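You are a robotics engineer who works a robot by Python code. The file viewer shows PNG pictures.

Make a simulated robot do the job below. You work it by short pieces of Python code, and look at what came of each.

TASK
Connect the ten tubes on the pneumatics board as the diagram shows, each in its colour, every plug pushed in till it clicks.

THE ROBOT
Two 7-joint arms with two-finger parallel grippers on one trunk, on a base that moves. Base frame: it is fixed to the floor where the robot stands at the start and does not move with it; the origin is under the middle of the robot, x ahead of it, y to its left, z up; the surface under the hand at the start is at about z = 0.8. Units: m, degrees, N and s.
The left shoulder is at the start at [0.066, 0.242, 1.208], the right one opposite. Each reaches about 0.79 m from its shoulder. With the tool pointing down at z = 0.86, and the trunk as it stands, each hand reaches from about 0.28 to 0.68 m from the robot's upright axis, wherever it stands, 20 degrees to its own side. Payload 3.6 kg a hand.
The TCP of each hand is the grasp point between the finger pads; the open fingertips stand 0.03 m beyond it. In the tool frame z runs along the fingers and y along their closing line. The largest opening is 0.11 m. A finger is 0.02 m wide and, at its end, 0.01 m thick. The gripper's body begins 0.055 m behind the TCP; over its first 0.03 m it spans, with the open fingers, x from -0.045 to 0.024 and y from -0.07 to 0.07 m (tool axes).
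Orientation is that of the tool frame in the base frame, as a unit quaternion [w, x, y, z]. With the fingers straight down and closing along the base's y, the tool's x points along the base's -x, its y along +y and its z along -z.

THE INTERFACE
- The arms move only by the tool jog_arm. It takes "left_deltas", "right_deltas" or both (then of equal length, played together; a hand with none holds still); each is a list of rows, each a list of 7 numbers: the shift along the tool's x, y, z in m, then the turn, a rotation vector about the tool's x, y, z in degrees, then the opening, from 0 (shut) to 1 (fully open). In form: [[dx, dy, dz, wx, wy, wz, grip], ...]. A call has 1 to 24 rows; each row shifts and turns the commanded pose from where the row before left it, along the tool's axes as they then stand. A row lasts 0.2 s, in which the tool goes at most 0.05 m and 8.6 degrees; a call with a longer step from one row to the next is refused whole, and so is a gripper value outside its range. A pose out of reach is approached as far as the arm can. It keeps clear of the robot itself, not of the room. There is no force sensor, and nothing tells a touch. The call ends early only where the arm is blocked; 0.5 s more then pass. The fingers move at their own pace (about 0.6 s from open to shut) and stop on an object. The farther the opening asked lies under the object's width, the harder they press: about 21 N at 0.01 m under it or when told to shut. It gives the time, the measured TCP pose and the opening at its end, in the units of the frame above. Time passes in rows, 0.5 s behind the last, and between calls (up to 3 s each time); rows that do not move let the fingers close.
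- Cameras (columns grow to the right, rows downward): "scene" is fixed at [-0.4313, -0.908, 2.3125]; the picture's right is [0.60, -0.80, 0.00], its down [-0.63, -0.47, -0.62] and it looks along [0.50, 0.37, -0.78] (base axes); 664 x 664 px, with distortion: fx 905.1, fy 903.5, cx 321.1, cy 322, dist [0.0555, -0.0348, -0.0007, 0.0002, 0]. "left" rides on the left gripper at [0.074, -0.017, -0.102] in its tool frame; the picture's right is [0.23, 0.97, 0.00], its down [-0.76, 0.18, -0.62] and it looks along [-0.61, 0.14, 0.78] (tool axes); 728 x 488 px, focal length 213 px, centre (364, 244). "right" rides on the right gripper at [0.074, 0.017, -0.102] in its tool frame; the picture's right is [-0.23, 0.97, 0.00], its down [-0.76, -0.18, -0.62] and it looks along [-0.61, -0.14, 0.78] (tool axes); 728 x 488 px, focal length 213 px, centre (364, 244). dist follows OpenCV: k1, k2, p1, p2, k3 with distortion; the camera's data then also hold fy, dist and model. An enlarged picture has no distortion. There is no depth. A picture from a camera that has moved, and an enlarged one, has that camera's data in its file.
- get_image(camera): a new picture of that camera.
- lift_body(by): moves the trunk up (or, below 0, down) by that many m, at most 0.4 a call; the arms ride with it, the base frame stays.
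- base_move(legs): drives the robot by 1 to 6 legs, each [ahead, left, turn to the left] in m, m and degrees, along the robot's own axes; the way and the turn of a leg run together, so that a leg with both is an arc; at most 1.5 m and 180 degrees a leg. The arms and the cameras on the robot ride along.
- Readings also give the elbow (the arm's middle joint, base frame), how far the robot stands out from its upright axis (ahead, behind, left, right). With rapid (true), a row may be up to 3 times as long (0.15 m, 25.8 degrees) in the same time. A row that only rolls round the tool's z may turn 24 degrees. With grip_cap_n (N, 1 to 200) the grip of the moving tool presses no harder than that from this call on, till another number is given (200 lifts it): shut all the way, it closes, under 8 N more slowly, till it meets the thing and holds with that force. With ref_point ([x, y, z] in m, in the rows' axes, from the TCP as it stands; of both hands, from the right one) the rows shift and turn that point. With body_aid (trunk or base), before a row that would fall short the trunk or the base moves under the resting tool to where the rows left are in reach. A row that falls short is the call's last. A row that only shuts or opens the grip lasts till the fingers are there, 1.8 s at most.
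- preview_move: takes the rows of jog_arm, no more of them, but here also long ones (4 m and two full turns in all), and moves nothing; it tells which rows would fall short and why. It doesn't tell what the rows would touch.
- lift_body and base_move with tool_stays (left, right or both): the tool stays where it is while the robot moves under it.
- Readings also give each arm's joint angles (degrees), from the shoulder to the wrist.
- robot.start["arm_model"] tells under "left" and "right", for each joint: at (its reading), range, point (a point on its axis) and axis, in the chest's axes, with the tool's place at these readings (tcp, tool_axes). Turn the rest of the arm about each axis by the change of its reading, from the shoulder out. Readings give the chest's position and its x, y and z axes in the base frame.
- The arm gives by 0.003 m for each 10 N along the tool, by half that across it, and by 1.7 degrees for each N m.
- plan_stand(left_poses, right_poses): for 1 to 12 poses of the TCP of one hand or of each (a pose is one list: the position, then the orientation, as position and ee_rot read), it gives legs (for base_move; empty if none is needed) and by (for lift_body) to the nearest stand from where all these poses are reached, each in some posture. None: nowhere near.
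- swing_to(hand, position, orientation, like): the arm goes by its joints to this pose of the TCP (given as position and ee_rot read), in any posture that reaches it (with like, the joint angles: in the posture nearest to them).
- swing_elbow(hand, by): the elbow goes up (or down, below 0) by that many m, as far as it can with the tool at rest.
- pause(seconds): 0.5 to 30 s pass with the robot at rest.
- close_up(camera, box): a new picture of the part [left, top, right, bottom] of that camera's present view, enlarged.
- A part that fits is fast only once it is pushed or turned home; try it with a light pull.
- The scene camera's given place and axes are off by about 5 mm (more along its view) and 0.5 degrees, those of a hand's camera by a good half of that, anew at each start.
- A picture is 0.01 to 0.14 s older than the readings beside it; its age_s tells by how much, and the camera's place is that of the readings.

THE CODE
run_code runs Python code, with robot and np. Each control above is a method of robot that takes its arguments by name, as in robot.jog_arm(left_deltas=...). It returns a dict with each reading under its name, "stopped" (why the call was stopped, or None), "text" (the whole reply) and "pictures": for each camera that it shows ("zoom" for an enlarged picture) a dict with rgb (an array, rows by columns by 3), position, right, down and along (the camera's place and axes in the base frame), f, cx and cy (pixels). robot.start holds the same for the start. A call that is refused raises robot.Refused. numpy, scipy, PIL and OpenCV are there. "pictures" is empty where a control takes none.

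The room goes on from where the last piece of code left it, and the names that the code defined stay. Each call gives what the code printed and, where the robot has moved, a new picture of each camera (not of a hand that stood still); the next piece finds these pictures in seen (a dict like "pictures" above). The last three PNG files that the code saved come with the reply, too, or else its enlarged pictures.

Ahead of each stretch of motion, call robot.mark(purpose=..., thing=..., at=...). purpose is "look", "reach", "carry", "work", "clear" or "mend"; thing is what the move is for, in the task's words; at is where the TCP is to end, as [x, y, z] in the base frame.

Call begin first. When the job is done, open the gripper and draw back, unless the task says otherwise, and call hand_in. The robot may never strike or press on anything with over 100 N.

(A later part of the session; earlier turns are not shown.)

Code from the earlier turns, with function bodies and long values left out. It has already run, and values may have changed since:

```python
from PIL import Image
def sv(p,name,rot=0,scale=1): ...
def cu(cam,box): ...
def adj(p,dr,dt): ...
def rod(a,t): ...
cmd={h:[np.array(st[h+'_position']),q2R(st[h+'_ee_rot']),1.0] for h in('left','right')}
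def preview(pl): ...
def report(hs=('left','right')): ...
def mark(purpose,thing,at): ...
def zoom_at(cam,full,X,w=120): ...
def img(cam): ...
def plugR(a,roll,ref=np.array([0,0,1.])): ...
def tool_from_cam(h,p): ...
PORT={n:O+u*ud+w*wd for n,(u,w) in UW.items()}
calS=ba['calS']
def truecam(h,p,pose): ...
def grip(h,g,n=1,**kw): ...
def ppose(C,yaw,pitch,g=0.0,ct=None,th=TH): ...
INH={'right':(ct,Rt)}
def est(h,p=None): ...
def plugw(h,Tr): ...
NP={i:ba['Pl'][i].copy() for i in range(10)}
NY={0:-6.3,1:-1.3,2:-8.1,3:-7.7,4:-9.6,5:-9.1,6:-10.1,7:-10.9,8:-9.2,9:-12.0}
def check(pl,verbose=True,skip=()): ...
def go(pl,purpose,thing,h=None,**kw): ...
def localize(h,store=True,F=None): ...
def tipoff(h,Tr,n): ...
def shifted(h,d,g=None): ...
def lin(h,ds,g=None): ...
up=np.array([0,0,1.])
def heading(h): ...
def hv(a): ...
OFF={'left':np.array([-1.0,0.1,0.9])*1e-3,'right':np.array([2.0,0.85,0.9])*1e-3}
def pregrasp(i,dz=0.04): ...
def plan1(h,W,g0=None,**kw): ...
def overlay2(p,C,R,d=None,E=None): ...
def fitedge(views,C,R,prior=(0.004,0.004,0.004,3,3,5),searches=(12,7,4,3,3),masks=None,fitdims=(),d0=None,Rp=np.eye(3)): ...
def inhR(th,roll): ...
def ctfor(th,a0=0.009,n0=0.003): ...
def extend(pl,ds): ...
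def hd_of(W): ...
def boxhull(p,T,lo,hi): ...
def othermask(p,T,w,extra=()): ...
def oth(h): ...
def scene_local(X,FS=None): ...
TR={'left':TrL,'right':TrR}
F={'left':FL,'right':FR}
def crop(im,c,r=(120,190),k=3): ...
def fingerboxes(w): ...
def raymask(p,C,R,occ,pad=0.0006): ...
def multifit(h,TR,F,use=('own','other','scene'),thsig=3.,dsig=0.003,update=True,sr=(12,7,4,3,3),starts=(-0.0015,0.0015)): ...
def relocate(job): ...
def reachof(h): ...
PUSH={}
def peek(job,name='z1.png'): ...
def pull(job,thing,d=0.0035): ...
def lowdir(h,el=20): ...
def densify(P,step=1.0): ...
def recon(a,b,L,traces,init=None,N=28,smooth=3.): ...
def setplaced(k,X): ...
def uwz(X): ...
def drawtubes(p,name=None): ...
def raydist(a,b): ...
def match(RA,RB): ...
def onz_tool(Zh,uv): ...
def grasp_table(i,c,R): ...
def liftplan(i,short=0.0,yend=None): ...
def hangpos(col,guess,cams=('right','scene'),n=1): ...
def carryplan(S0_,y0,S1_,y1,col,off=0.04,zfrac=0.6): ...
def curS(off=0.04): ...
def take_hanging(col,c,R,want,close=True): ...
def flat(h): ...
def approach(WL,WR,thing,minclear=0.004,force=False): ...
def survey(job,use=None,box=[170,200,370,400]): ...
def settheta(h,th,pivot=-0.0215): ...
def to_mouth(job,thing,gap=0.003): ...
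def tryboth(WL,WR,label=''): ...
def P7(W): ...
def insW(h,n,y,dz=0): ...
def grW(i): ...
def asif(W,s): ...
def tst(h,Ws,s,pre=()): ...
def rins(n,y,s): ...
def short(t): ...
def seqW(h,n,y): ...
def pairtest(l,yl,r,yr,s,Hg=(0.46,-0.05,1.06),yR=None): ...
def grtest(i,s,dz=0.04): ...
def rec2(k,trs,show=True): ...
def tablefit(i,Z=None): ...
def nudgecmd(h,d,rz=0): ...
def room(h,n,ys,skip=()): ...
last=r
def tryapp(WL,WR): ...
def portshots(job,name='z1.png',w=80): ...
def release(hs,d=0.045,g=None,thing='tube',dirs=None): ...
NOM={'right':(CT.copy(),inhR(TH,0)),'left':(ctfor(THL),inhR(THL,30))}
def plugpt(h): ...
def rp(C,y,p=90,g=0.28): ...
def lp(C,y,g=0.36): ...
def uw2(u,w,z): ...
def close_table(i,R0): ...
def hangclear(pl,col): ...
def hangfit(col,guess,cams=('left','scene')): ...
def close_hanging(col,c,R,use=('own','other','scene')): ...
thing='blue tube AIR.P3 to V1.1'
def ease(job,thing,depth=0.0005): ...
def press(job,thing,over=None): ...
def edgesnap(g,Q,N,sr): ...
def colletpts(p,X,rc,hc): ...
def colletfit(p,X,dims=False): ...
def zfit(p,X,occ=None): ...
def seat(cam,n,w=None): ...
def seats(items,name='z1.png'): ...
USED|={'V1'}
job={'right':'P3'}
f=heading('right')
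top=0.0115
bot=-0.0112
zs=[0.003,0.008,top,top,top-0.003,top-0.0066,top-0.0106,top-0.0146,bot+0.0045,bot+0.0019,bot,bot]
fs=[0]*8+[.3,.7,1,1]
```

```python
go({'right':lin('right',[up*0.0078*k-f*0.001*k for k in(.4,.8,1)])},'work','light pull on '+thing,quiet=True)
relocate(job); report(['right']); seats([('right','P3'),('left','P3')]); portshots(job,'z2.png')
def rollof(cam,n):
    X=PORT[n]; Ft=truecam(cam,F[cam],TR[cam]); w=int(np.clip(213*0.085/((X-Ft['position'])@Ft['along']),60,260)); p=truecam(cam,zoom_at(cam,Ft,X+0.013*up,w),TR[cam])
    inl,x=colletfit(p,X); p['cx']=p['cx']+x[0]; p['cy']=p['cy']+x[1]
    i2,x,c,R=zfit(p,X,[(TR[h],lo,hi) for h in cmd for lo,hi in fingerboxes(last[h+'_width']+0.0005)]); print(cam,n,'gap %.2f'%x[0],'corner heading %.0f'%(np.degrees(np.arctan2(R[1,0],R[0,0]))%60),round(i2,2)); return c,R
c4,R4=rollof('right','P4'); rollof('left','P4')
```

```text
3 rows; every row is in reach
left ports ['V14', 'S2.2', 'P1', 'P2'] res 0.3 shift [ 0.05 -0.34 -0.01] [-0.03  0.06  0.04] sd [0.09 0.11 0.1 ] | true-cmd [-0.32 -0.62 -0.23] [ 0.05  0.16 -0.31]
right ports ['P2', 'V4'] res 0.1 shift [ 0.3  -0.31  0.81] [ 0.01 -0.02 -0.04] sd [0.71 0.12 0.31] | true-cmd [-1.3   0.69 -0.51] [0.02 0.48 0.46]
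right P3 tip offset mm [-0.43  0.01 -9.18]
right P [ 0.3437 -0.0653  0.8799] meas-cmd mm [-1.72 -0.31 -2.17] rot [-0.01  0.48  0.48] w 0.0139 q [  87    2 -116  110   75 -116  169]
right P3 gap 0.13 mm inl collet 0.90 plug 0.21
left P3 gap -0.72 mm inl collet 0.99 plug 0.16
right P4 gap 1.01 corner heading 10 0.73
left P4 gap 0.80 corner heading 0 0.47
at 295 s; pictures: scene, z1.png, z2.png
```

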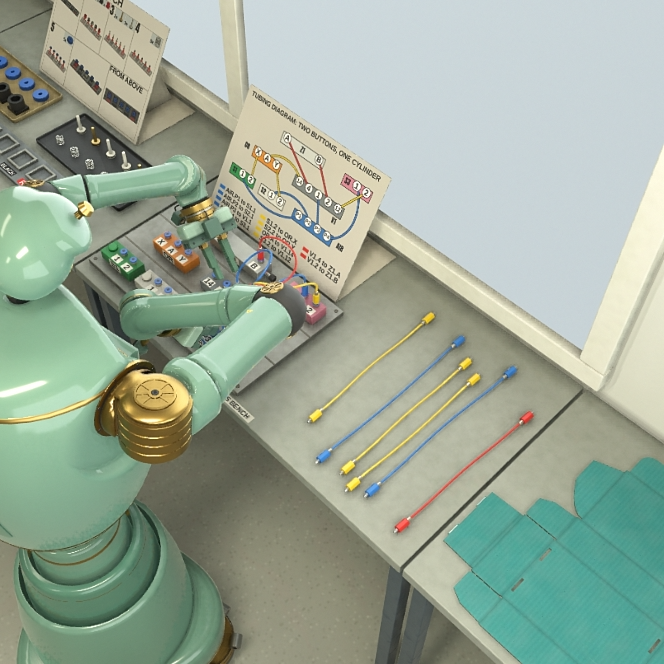

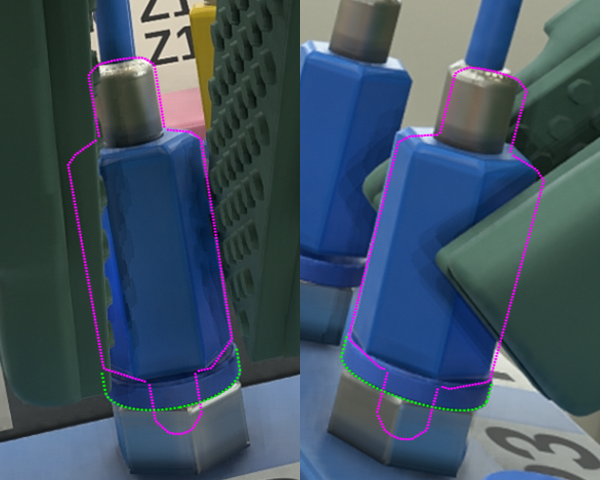

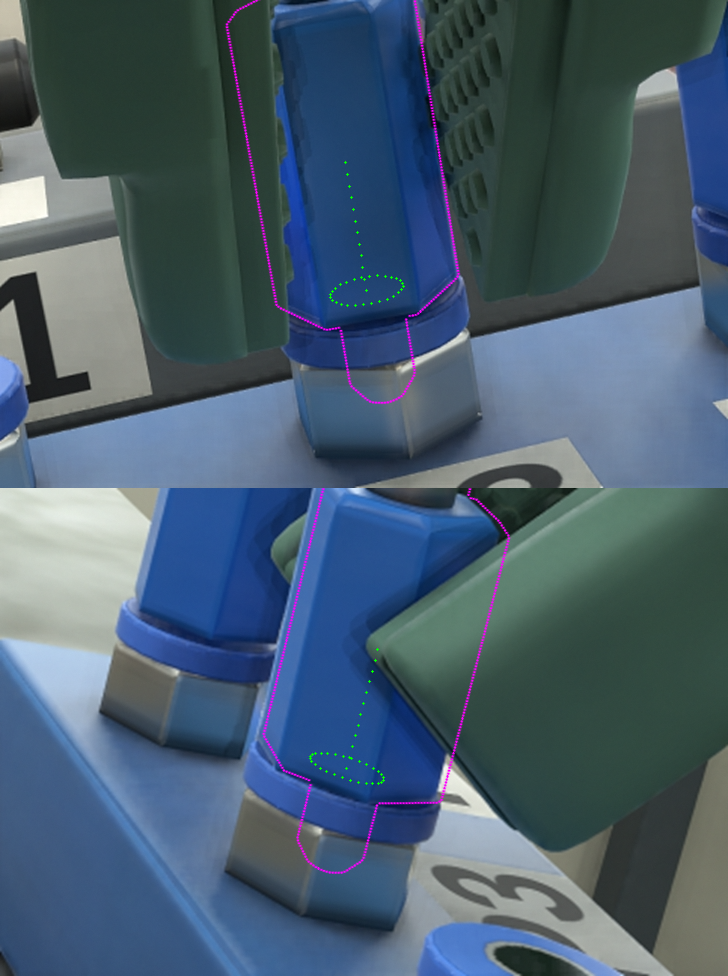

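```python
USED|={'P3'}
setplaced('B3',np.array([uw2(*q) for q in[(34,100,34),(34,102,80),(40,125,120),(55,150,125),(70,145,90),(74,100,70),(73,40,62),(72,2,56),(72,0,34)]]))
g0=0.215; v=lowdir('right',8); T=TR['right']; offT=np.array([-0.0009,0.0007,0.001])
def trueW(W): return (W[0]-offT,rod([0,0,1],np.radians(-0.4))@W[1],W[2])
C4=PORT['P4']+(0.0125+0.0009)*up; ct4=ctfor(41,0.008,0.002)
G4=lambda d,y: trueW(ppose(C4-d*hv(y)+0.1*d*up,y,90,g0,ct4,41))
W=[shifted('right',v*0.03,g0),G4(0.032,5),G4(0,10)]
p0=[shifted('right',[0,0,0],g0)]; pl={'right':p0+plan1('right',W,g0=g0,speed=0.4)}
o=check(pl); preview(extend({'right':pl['right']},[0.02*up,-0.03*up]))
print(ct4,[ (uwz((w[0]+offT+w[1]@ct4)[None])[0]).round().astype(int).tolist() for w in pl['right']])
```

```text
hand-hand [102, 106, 120, 129, 134, 139, 144, 148, 150, 138, 127, 124]
  right tubes -6B3 -2B3 13B3 21 18 16 16 16 16 2B4 -6B4 -9B4
  right wrist dist 0.325..0.396
14 rows; every row is in reach
[0.0032 0.     0.0253] [[72, -8, 10], [71, -13, 11], [71, -30, 13], [78, -37, 15], [89, -35, 16], [99, -34, 16], [108, -32, 16], [114, -31, 17], [116, -30, 17], [112, -16, 15], [109, -4, 14], [108, 0, 13]]
at 295 s; pictures: scene
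```

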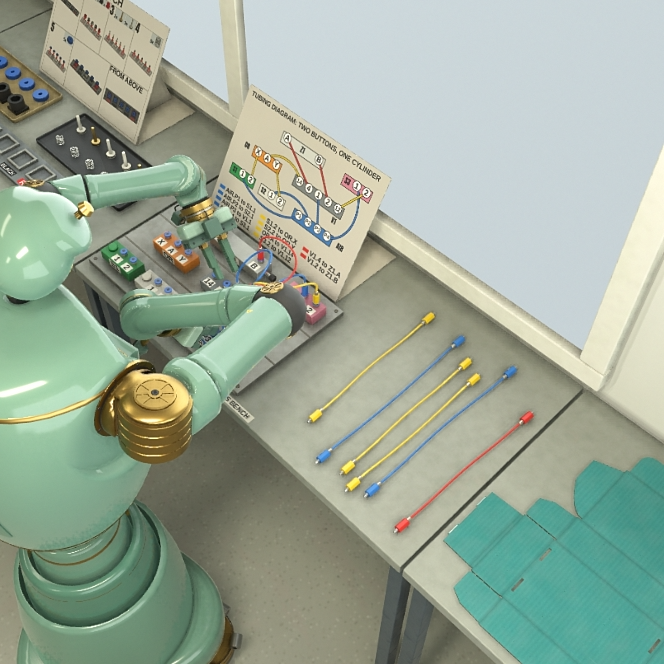

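```python
go(pl,'mend','blue plug at AIR.P4, standing 0.85 mm high',quiet=True); INH['right']=NOM['right']
relocate({}); report(['right']); T=TR['right']; print('P4 plug in tool',(T[1].T@(C4-T[0])*1e3).round(1),'want',ct4*1e3)
seats([('right','P4'),('left','P4'),('right','P3'),('left','P3')])
```

```text
12 rows; every row is in reach
left ports ['V14', 'S2.2', 'V4', 'P1'] res 0.6 shift [-0.05 -0.35  0.16] [-0.03  0.03  0.02] sd [0.08 0.12 0.09] | true-cmd [-0.58 -0.93 -0.12] [ 0.05  0.13 -0.33]
right ports ['P2'] res 0.0 shift [ 0.1  -0.14  0.06] [-0. -0. -0.] sd [0.76 0.41 0.36] | true-cmd [0.13 0.71 1.1 ] [-0.06  0.06  0.18]
right P [ 0.3475 -0.1073  0.8863] meas-cmd mm [ 0.42 -0.41  1.11] rot [-0.1  -0.03  0.16] w 0.0237 q [  85   19 -116  123   53 -100  140]
P4 plug in tool [ 4.   0.2 24.7] want [ 3.2421  0.     25.2744]
right P4 gap 0.89 mm inl collet 1.00 plug 0.67
left P4 gap 0.80 mm inl collet 0.87 plug 0.57
right P3 gap -0.20 mm inl collet 1.00 plug 0.46
left P3 gap -0.66 mm inl collet 0.99 plug 0.17
at 298 s; pictures: scene, right, z1.png
```

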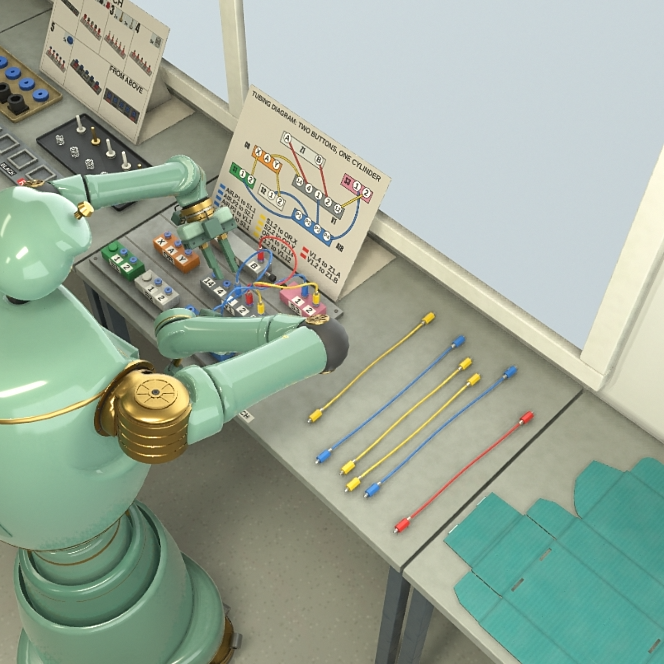

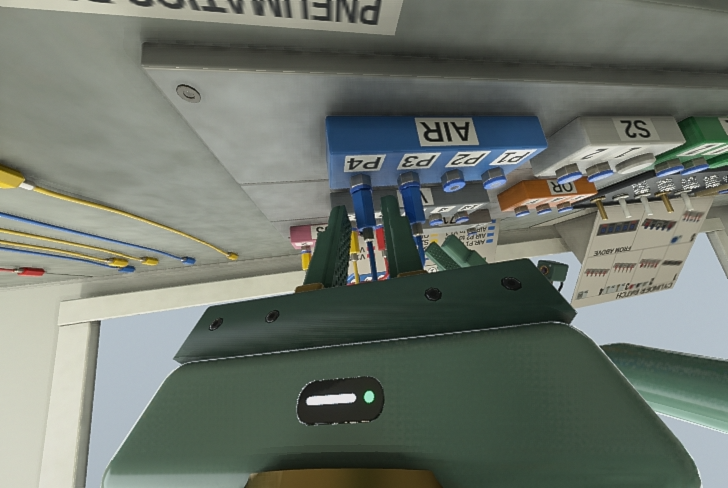

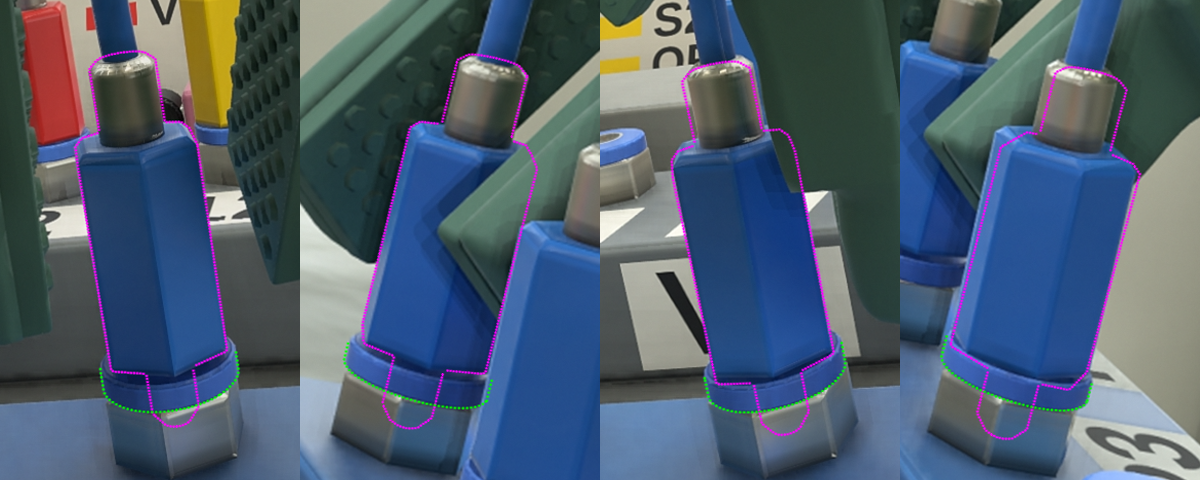

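```python
mark('mend','blue plug at AIR.P4',cmd['right'][0]); grip('right',0.0,quiet=True); print(last['right_width'])
INH['right']=(T[1].T@(C4-T[0])*[1,0,1],inhR(41,30))
go({'right':lin('right',[up*z for z in(.002,.005,.009,.013,.0155)])},'mend','blue plug at AIR.P4, lifted clear',quiet=True)
job={'right':'P4'}; relocate({}); im=multifit('right',TR,F,use=('own','other')); Image.fromarray(im).save('z2.png')
print((tipoff('right',TR['right'],'P4')*1e3).round(2),plugw('right',TR['right'])[1][:,2]); portshots(job); report(['right'])
```

```text
0.0121
5 rows; every row is in reach
left ports ['V14', 'S2.2', 'V4', 'P1'] res 0.7 shift [ 0.1  -0.37  0.08] [-0.03  0.03  0.02] sd [0.08 0.12 0.09] | true-cmd [-0.48 -0.95 -0.24] [ 0.05  0.14 -0.33]
right ports ['P2', 'P1', 'V4'] res 0.4 shift [ 1.09 -1.14  0.07] [-0.   -0.07 -0.01] sd [0.37 0.27 0.28] | true-cmd [-1.03  1.37  0.62] [-0.02  0.12  0.22]
right c [ 4.28 -0.07 25.44] theta 41.0 side 0.7 roll 27.2 was c [ 4.05  0.   24.68] theta 41.0 side 0.0 roll 30.0 inl 0.64 n 222 tip moved [0.25 0.2  0.74]
[-0.92  0.69  6.18] [-0.0048  0.0119 -0.9999]
right P [ 0.3446 -0.1052  0.9015] meas-cmd mm [-2.48  1.69  0.81] rot [-0.01  0.24  0.2 ] w 0.012 q [  86   20 -114  124   56 -102  141]
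at 300 s; pictures: scene, right, z2.png, z1.png
```

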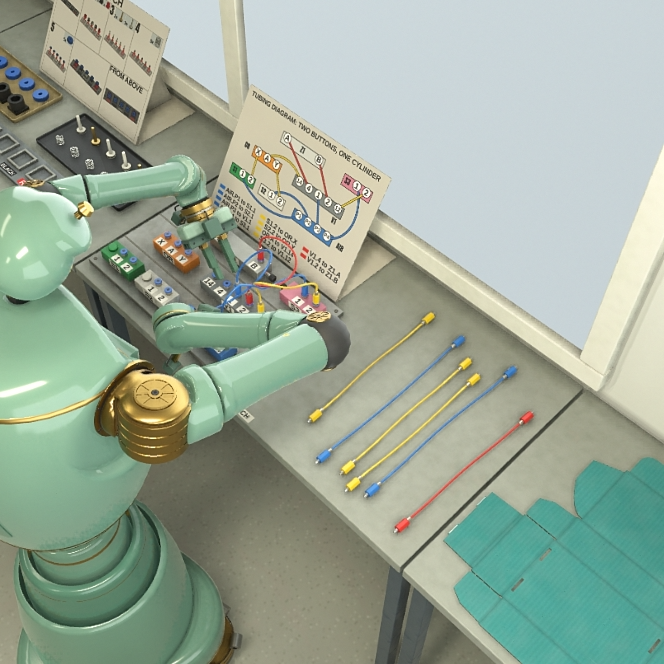

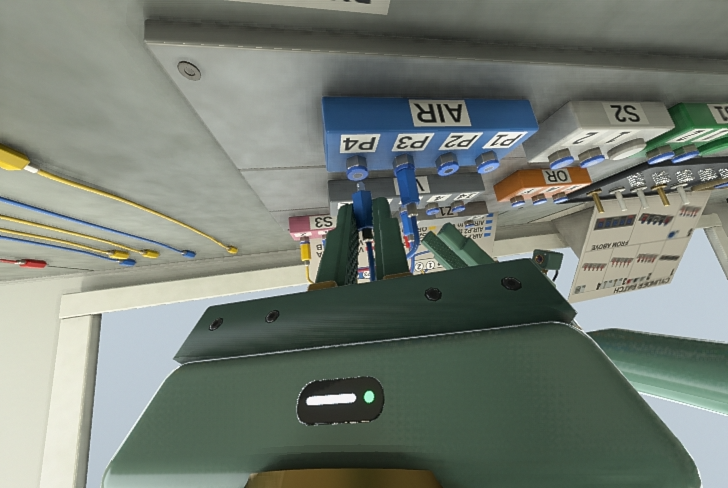

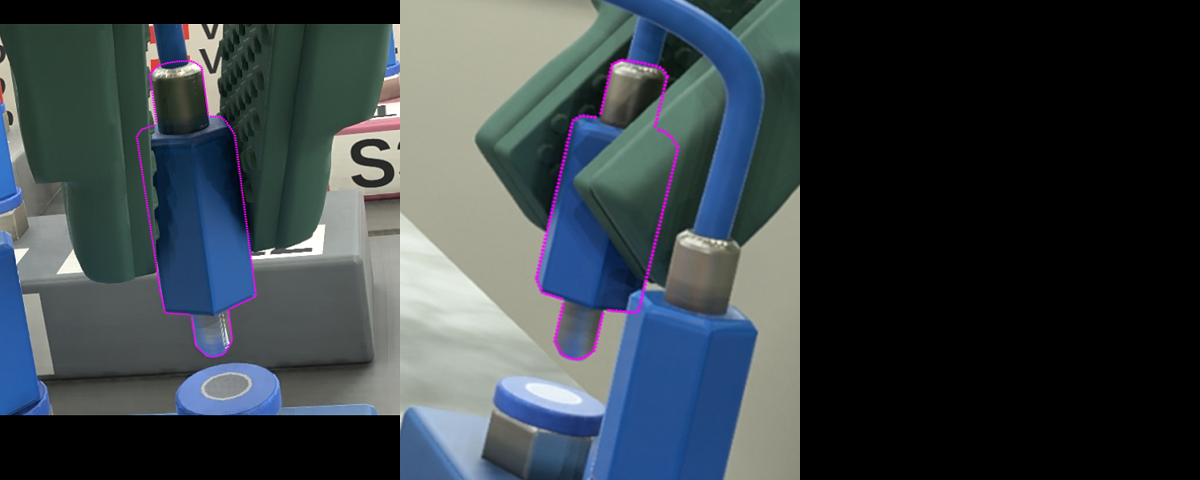

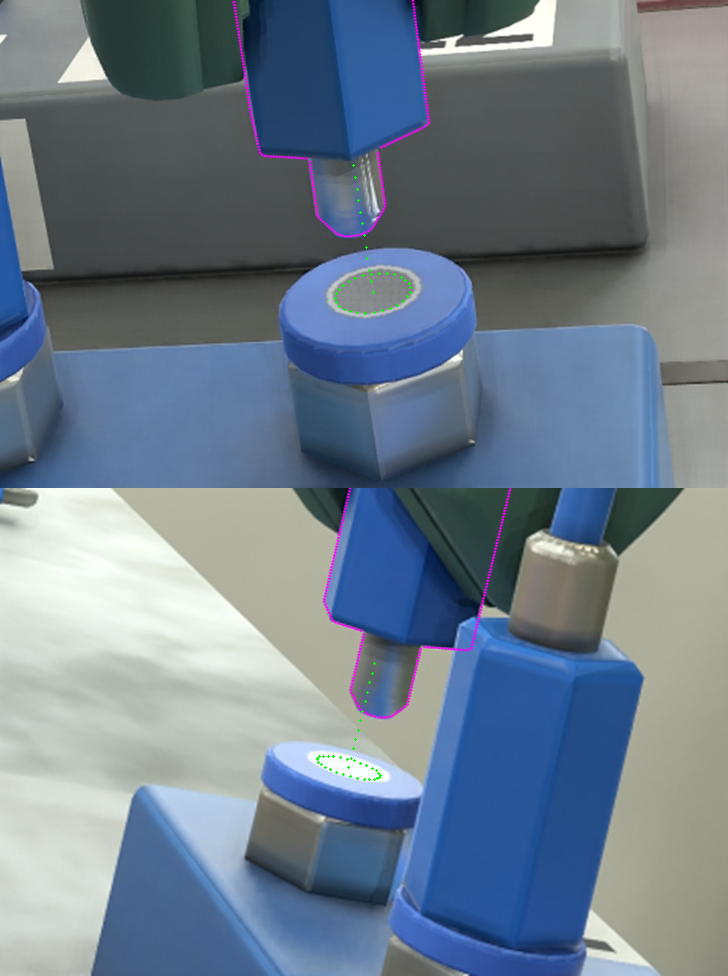

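```python
def press(job,thing,over=None,purpose='work'):
    pl={}; gm=max(tipoff(h,TR[h],n)[2] for h,n in job.items())
    for h,n in job.items():
        t=tipoff(h,TR[h],n); lat=-np.r_[t[:2],0]; gap=t[2]; f=heading(h)*0.001
        ov=(over or {}).get(h) or float(np.interp(reachof(h),[0.3,0.62],[0.0065,0.0095])); PUSH[h]=ov
        zs=([gap*0.3,gap] if gm>0.0012 else [gap+0.001])+[gap+0.004,gap+0.008,gap+0.009+ov*0.4,gap+0.009+ov*0.8,gap+0.009+ov]; fs=[0]*(len(zs)-3)+[.3,.8,1]
        pl[h]=lin(h,[lat-up*z+f*k for z,k in zip(zs,fs)]); print(h,'reach %.2f over %.1f'%(reachof(h),ov*1e3)); BASE[h]=(TR[h][0]-cmd[h][0])[2]
    go(pl,purpose,thing,quiet=True)
BASE={}
def pull(job,thing,net=None):
    """from the pressed state (TR current) to a small net pull"""
    pl={}
    for h in job:
        give=(TR[h][0]-cmd[h][0])[2]-BASE[h]; d=give+0.0008+(net or float(np.interp(reachof(h),[0.4,0.6],[0.0012,0.0024]))); f=heading(h)*0.001
        print(h,'gave %.1f, rising %.1f'%(give*1e3,d*1e3)); pl[h]=lin(h,[(up*d-f)*k for k in(.4,.8,1)])
    go(pl,'work','light pull on '+thing,quiet=True)
press(job,'blue plug at AIR.P4, pressed home again',over={'right':0.0075},purpose='mend')
relocate(job); seats([('right','P4'),('left','P4')]); portshots(job,'z2.png')
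```

```text
right reach 0.40 over 7.5
7 rows; every row is in reach
left ports ['V14', 'S2.2', 'V4', 'P1'] res 0.7 shift [ 0.18 -0.04 -0.1 ] [-0.05  0.07  0.02] sd [0.08 0.12 0.09] | true-cmd [-1.78 -1.13  0.47] [ 0.07  0.04 -0.33]
right ports ['P2'] res 0.1 shift [ 0.32 -0.66 -0.01] [-0.01 -0.   -0.01] sd [0.78 0.42 0.36] | true-cmd [-2.87  0.93  7.63] [ 0.02 -0.4   0.29]
right P4 tip offset mm [-0.47 -0.23 -9.37]
right P4 gap 0.28 mm inl collet 1.00 plug 0.35
left P4 gap 0.10 mm inl collet 0.82 plug 0.85
at 302 s; pictures: scene, right, z1.png, z2.png
```

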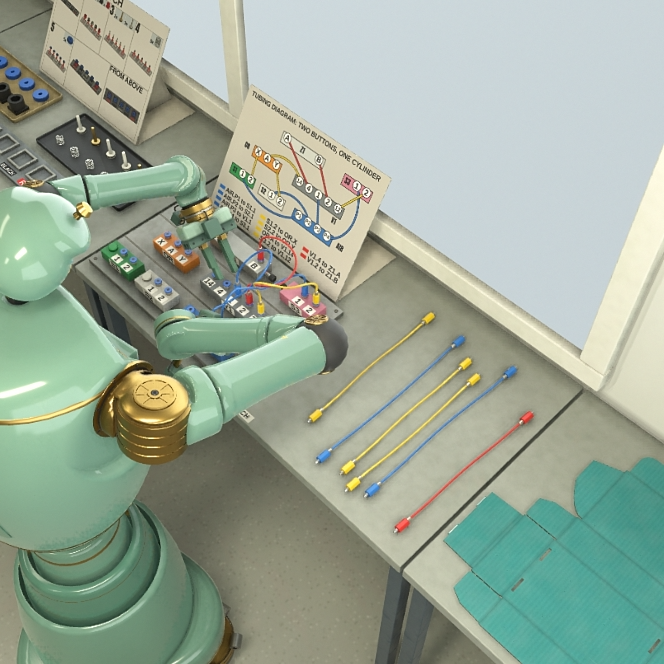

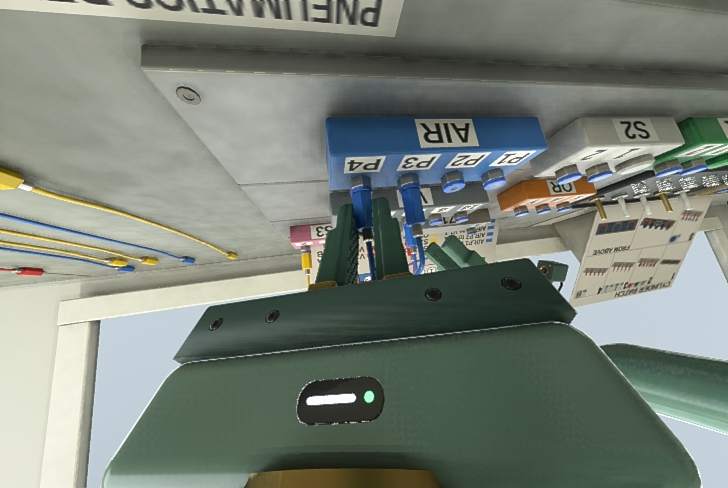

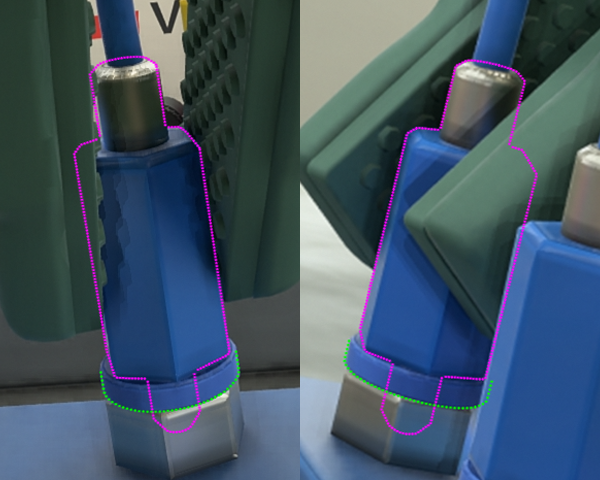

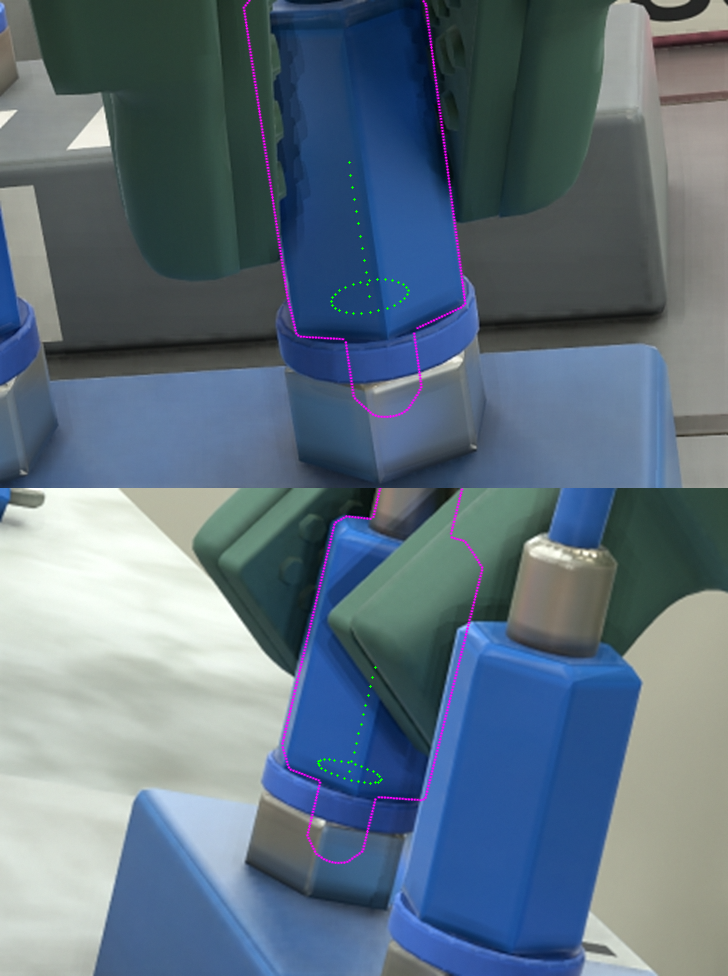

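```python
pull(job,'blue plug at AIR.P4',net=0.0005)
relocate(job); seats([('right','P4'),('left','P4'),('right','P3'),('right','S3.2')]); sv(cu('scene',[170,200,370,400]),'z2.png')
```

```text
right gave 7.0, rising 8.3
3 rows; every row is in reach
left ports ['V14', 'S2.2', 'P1'] res 0.4 shift [ 0.7  -0.63 -0.48] [-0.05  0.06  0.04] sd [0.09 0.14 0.12] | true-cmd [-0.62 -0.62 -0.1 ] [ 0.09  0.14 -0.33]
right ports ['P2'] res 0.0 shift [ 0.05 -0.27 -0.2 ] [-0.01  0.   -0.  ] sd [0.76 0.41 0.36] | true-cmd [-1.    1.31 -0.43] [-0.07  0.36  0.35]
right P4 tip offset mm [-0.16 -0.08 -9.3 ]
right P4 gap -0.73 mm inl collet 0.99 plug 0.35
left P4 gap 0.07 mm inl collet 0.88 plug 0.50
right P3 gap -0.11 mm inl collet 1.00 plug 0.55
right S3.2 gap 0.28 mm inl collet 0.88 plug 0.32
at 303 s; pictures: scene, z1.png, z2.png
```

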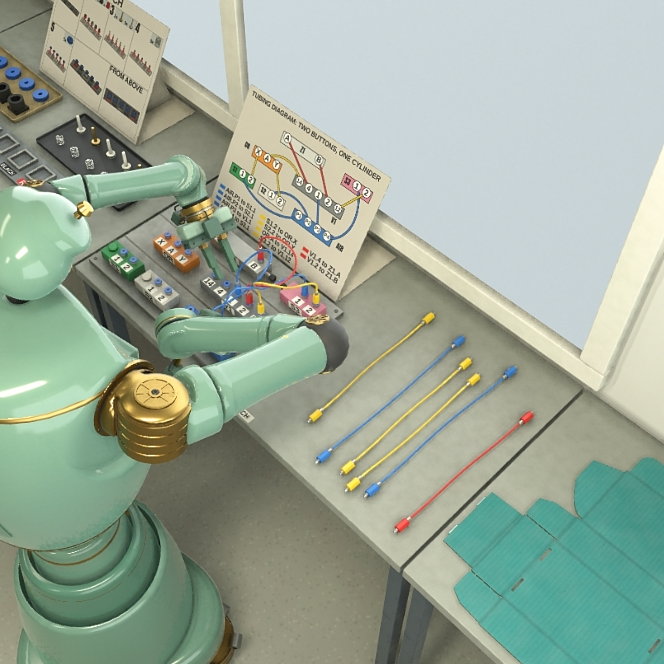

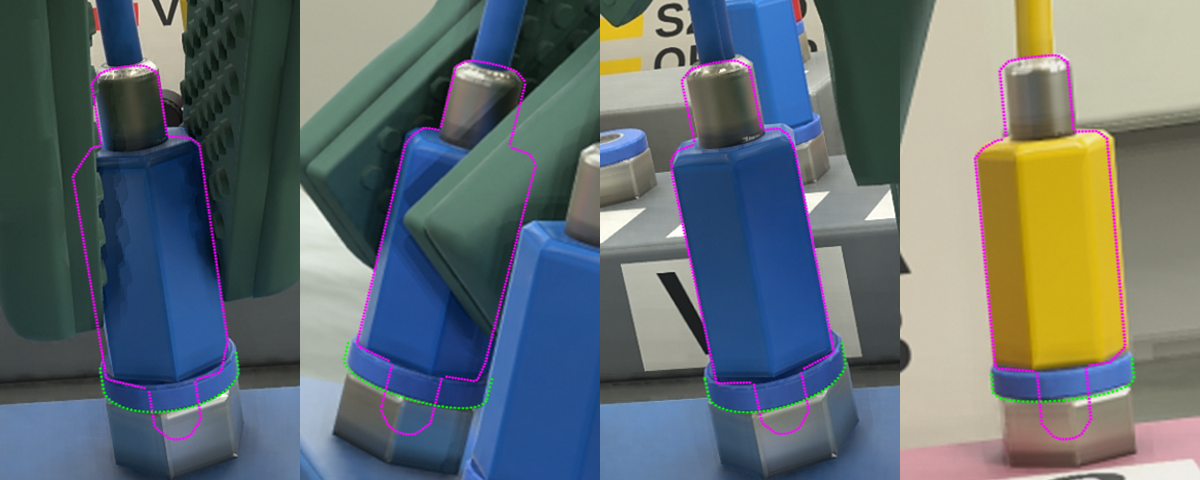

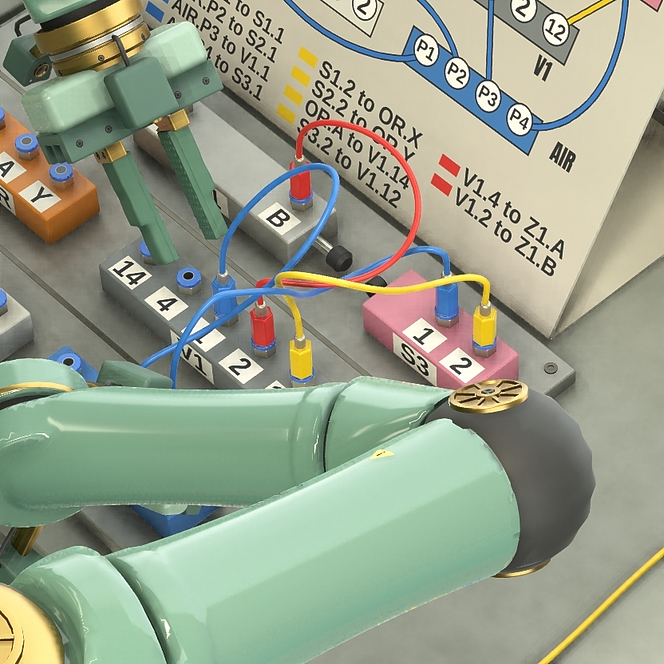

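```python
release(['right'],d=0.04,g={'right':0.215},thing='blue plug at AIR.P4')
relocate({})
seats([('right','P4'),('right','P3'),('right','V12'),('right','V2'),('right','V1'),('scene','V2'),('scene','V12'),('scene','S3.1'),('scene','S3.2'),('scene','ZB')])
```

```text
4 rows; every row is in reach
left ports ['V14', 'S2.2', 'P1', 'P2'] res 0.4 shift [ 0.75 -0.64 -0.38] [-0.09  0.07  0.04] sd [0.09 0.11 0.11] | true-cmd [-0.69 -1.07 -0.15] [ 0.06  0.16 -0.34]
right ports ['P2'] res 0.1 shift [ 0.57 -0.54  0.78] [ 0.01 -0.02 -0.02] sd [0.83 0.43 0.41] | true-cmd [ 0.25 -0.4   1.81] [0.02 0.39 0.37]
right P4 gap -0.67 mm inl collet 1.00 plug 0.42
right P3 gap -0.31 mm inl collet 1.00 plug 0.50
right V12 gap 0.21 mm inl collet 0.86 plug 0.41
right V2 gap 0.28 mm inl collet 0.46 plug 0.73
right V1 gap -0.14 mm inl collet 0.29 plug 0.16
scene V2 gap 0.77 mm inl collet 0.91 plug 0.57
scene V12 gap 0.56 mm inl collet 0.99 plug 0.56
scene S3.1 gap -1.90 mm inl collet 0.99 plug 0.61
scene S3.2 gap 0.94 mm inl collet 0.93 plug 0.36
scene ZB gap 0.29 mm inl collet 1.00 plug 0.51
at 304 s; pictures: scene, right, z1.png
```

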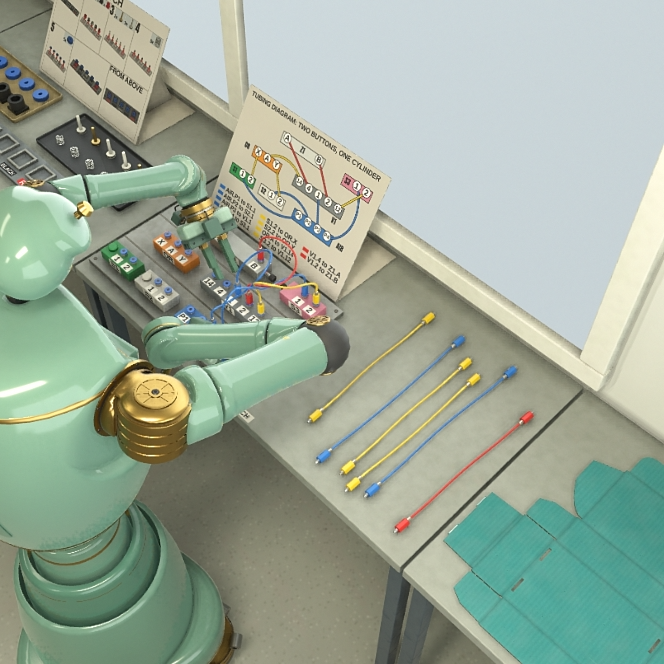

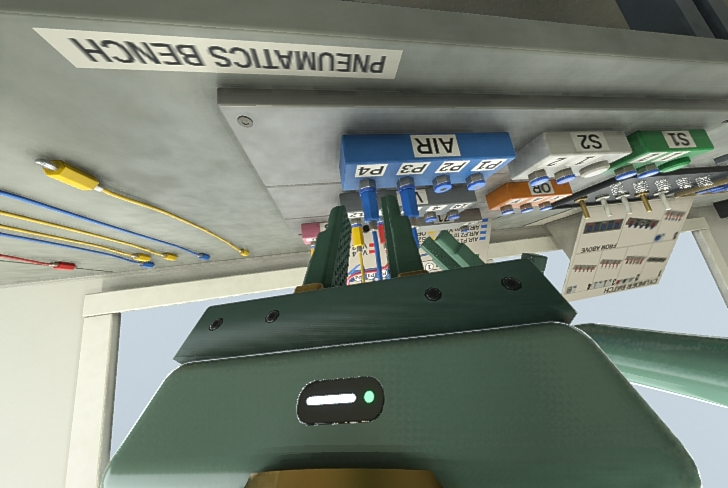

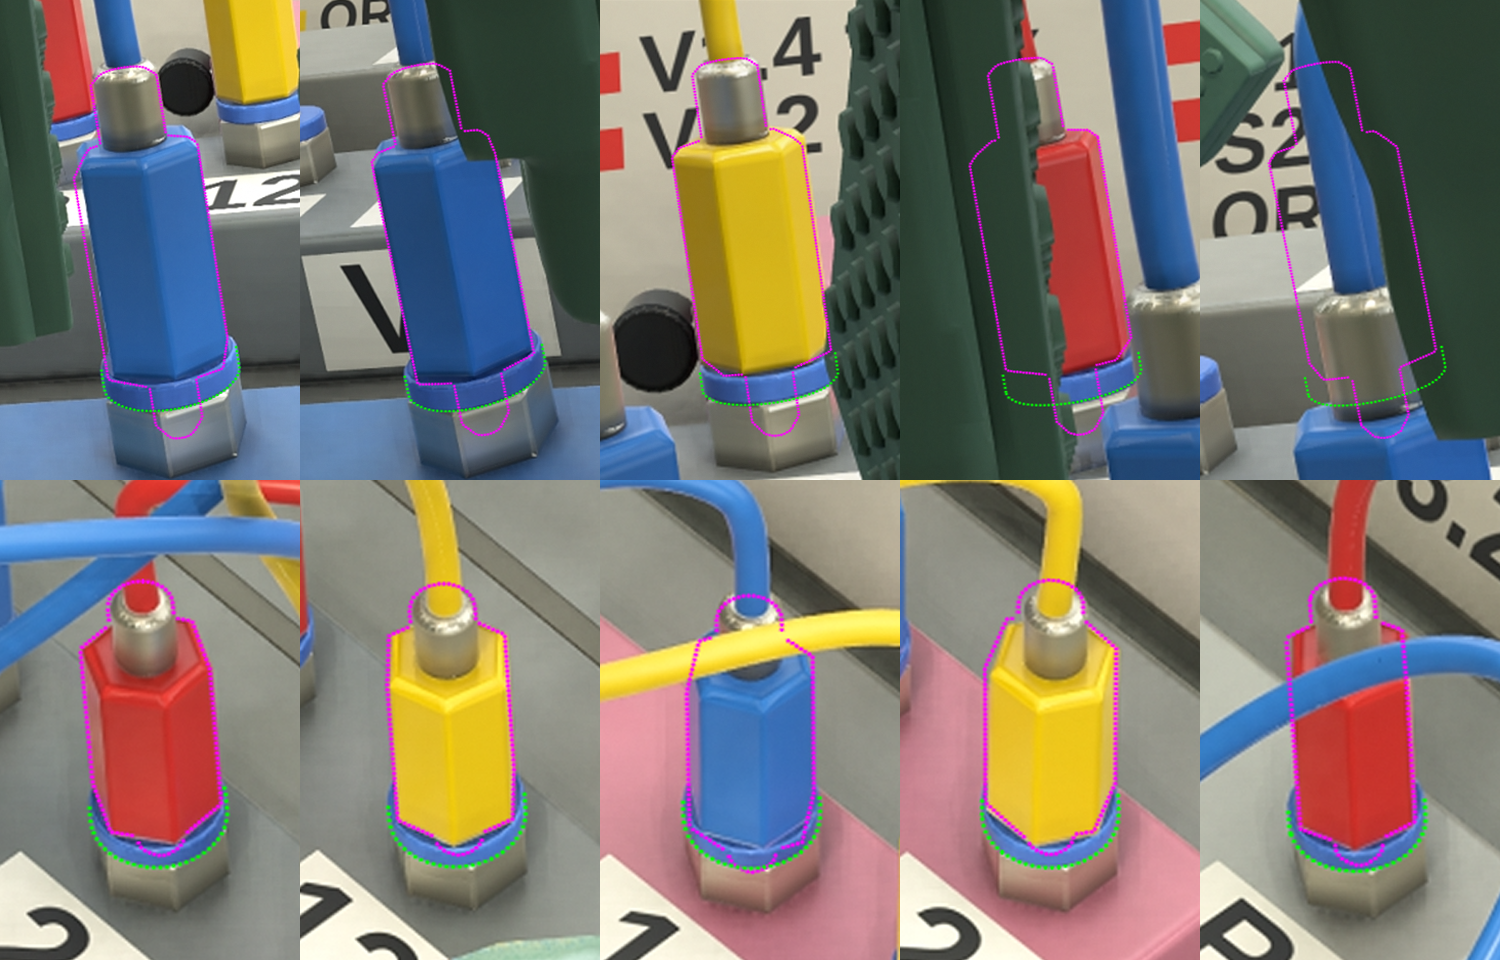

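```python
print(plugpt('right'),plugpt('left'))
OFF['right']=np.array([0.0,0.0008,0.001]); OFF['left']=np.array([-0.0004,-0.0008,0.0007])
i=9; col='r'; Hg=np.array([0.455,0.0,1.065])
WR=[rp([0.312,-0.19,0.895],8,86),rp([0.295,-0.33,0.91],0,55),rp([0.265,-0.50,0.89],-9,15),pregrasp(i,0.045)]
WL=[lp([0.48,0.03,0.96],-95),lp([0.455,0.05,1.04],-78),lp(Hg-0.06*hv(-70)+0.008*up,-70)]
pr=plan1('right',WR); pl={'right':pr,'left':plan1('left',WL,n=len(pr))}
o=check(pl); preview(pl)
```

```text
[ 0.3336 -0.1089  0.8816] [ 0.4822 -0.0108  0.8796]
 hand-hand [170, 210, 251, 285, 304, 323, 347, 373, 399, 425, 457, 494, 539, 586, 621, 633]
  left tubes 27 35 43 51 58 65 73 81 90 99 109 120 131 142 151 154
  left wrist dist 0.389..0.552
  right tubes 27 54 90 117 134 153 177 194 211 230 253 282 321 362 393 403
  right wrist dist 0.242..0.566
16 rows; every row is in reach
at 304 s; pictures: scene
```

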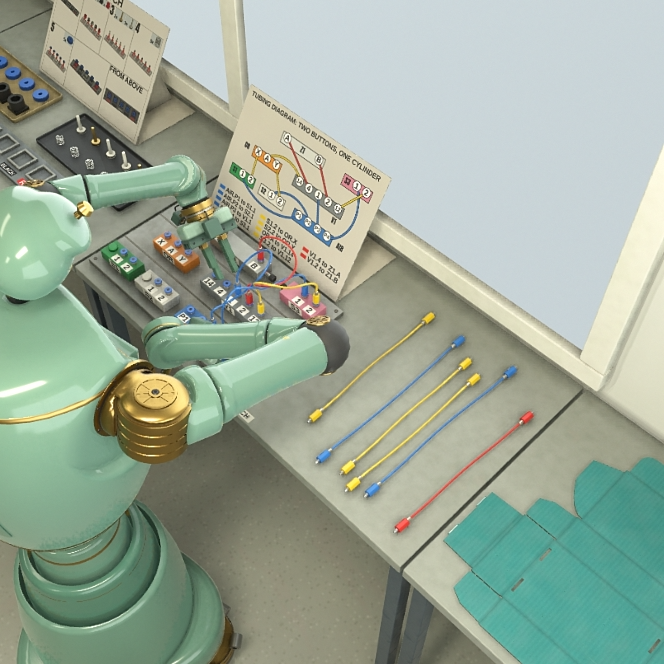

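```python
WR=[rp([0.335,-0.19,0.888],8,82),rp([0.325,-0.32,0.895],0,48),rp([0.28,-0.50,0.885],-9,12),pregrasp(i,0.045)]
pr=plan1('right',WR); pl={'right':pr,'left':plan1('left',WL,n=len(pr))}
o=check(pl)
assert min(x[2][0] for x in o)>0.015 and min(x[4] for x in o)>0.26
go(pl,'reach','red tube, near plug')
TR['left'],F['left']=localize('left'); F['right']=img('right'); TR['right']=est('right',F['right'])
c,R,im=tablefit(i); Image.fromarray(im).save('z1.png')
FLa=truecam('left',F['left'],TR['left'])
ZLa=truecam('left',zoom_at('left',FLa,PORT['V2']+[-0.01,0.0,0.06],330),TR['left']); sv(ZLa,'z2.png')
SA=cu('scene',[185,215,345,375]); SAt=adj(SA,*calS); sv(SA,'z3.png')
```

```text
hand-hand [167, 202, 242, 260, 277, 298, 326, 358, 394, 436, 483, 534, 583, 620, 633]
  left tubes 27 36 44 52 60 68 77 86 96 106 117 129 141 151 154
  left wrist dist 0.389..0.552
  right tubes 22 46 76 93 111 129 144 165 192 226 267 313 359 392 403
  right wrist dist 0.278..0.566
15 rows; every row is in reach
t 307.7 rows 15
right P [ 0.2712 -0.6078  0.8776] meas-cmd mm [2.51 0.25 5.91] rot [ 0.16 -0.08  0.15] w 0.0313 q [  85   58 -120   51  162 -133   49]
left P [0.43   0.0705 1.0928] meas-cmd mm [ 0.47 -1.38  0.51] rot [ 0.15 -0.07 -0.26] w 0.0394 q [ 87  54 -72 111 118 -71   3]
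left ports ['V14', 'V4', 'P2', 'ZA'] res 0.7 shift [0.37 0.44 0.31] [-0.01 -0.03  0.06] sd [0.38 0.41 0.21] | true-cmd [ 0.21 -1.78  1.5 ] [ 0.09 -0.12 -0.26]
plug [ 0.2557 -0.6015  0.801 ] was [ 0.2505 -0.6034  0.8062] yaw -11.9 inl 0.27 sd z 1.42
at 308 s; pictures: scene, right, left, z1.png, z2.png, z3.png
```

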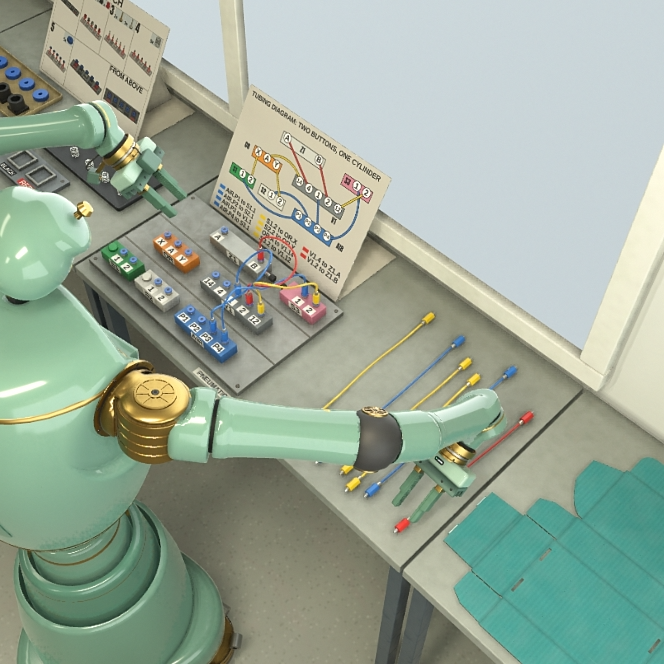

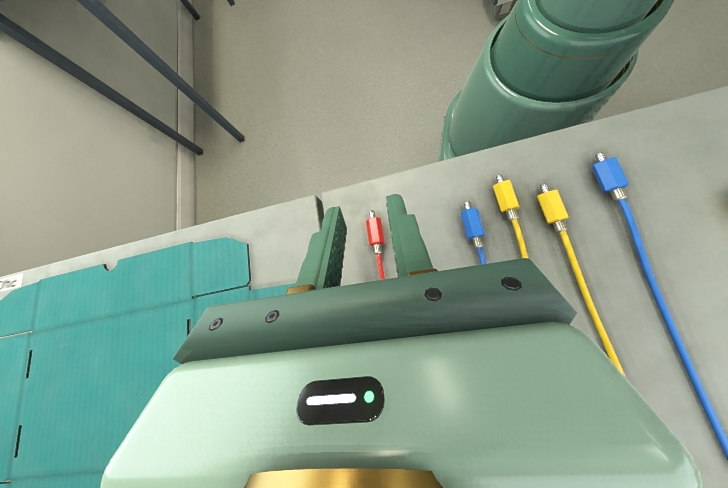

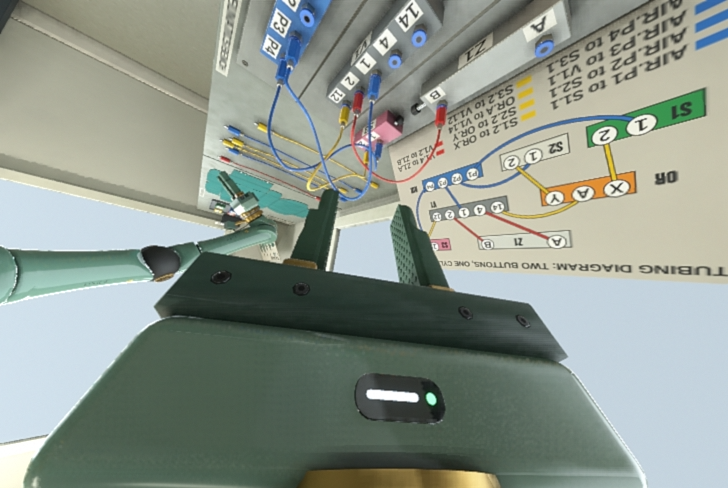

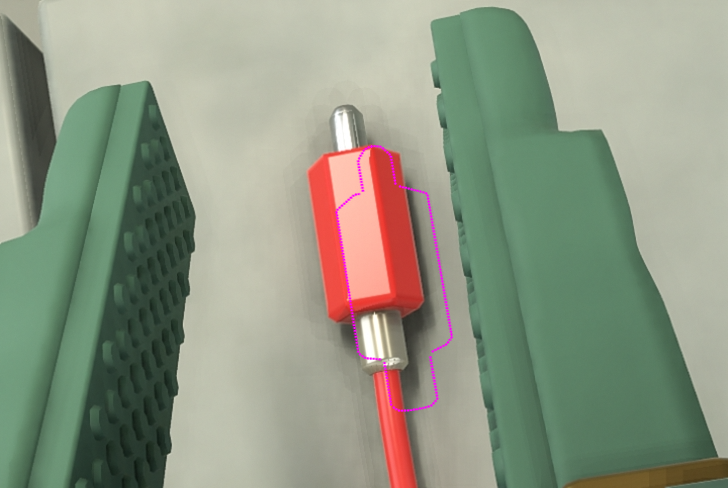

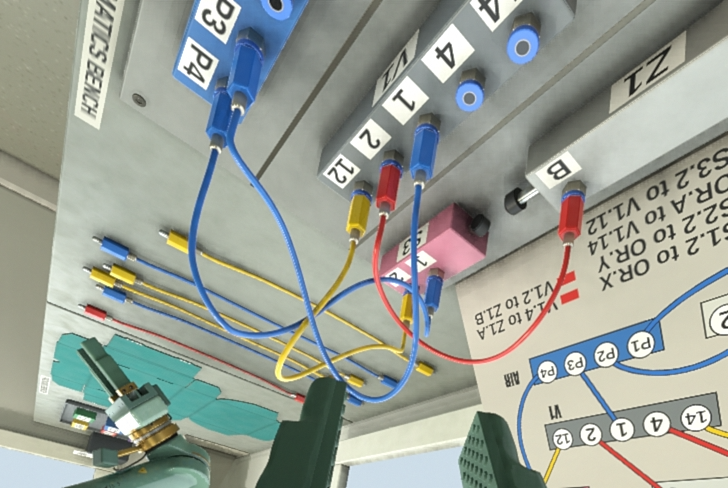

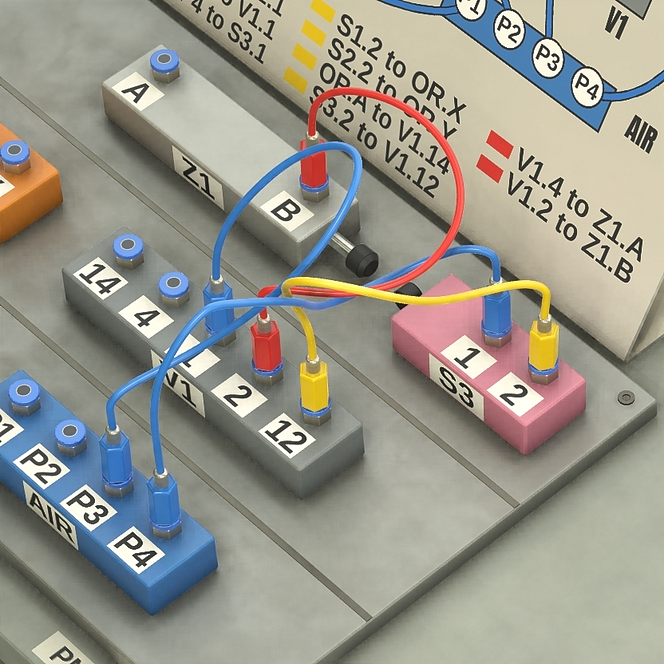

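```python
def tablefit(i,Z=None):
    T=TR['right']; Z=Z or zoom_at('right',truecam('right',F['right'],T),NP[i],120); Zt=truecam('right',Z,T); best=None
    for d in(-0.003,-0.001,0.001,0.003):
      for s in(-0.002,0,0.002):
        o=fitedge([Zt],NP[i]+d*hv(NY[i])+s*hv(NY[i]+90),plugR(-hv(NY[i]),0),prior=(.003,.003,.002,.1,3,.1),searches=(9,6,4,3))
        if best is None or o[2]['inl']>best[2]['inl']: best=o
    c,R,inf=best
    print('plug',c,'was',NP[i],'yaw %.1f'%np.degrees(np.arctan2(-R[1,2],-R[0,2])),'inl %.2f'%inf['inl'],'sd z %.2f'%(inf['sd'][2]*1e3))
    return c,R,overlay2(Zt,c,R)
F['right']=img('right'); Tc=tool_from_cam('right',F['right']); print('cam pose - cmd',((Tc[0]-cmd['right'][0])*1e3).round(1))
TR['right']=est('right',F['right'])
c,R,im=tablefit(i); Image.fromarray(im).save('z1.png')
rec2('B3',[(SAt,[(217,280),(220,235),(245,195),(285,160),(330,145),(355,152),(357,180),(340,220),(305,265),(270,300),(230,330),(190,355),(150,378),(118,397),(110,410),(113,430)]),
 (ZLa,[(418,185),(414,240),(415,300),(415,350),(405,385),(375,400),(350,393),(325,365),(307,310),(295,260),(275,205),(250,170),(232,145),(231,128),(238,108)])])
Image.fromarray(np.hstack([drawtubes(SAt)[60:548],drawtubes(ZLa)])).save('z2.png')
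room('right','V4',[-40,-30,-20,-10,0,10]); room('left','ZA',[-100,-90,-80,-70])
```

```text
cam pose - cmd [2.2 0.1 6.5]
plug [ 0.2494 -0.6033  0.8064] was [ 0.2505 -0.6034  0.8062] yaw -12.0 inl 0.78 sd z 0.38
cost 43.9
B3 matched length 0.339
[[34, 100, 34], [36, 103, 59], [40, 112, 82], [49, 124, 103], [62, 138, 119], [81, 148, 131], [102, 139, 143], [117, 121, 138], [118, 100, 124], [112, 83, 106], [102, 67, 89], [91, 50, 73], [81, 31, 62], [74, 7, 57], [72, 0, 34]]
right V4 -40 B3 16
right V4 -30 B3 16
right V4 -20 B3 16
right V4 -10 B3 16
right V4 0 B3 10
right V4 10 B4 22 B3 3
left ZA -100 
left ZA -90 
left ZA -80 
left ZA -70
at 308 s; pictures: z1.png, z2.png
```

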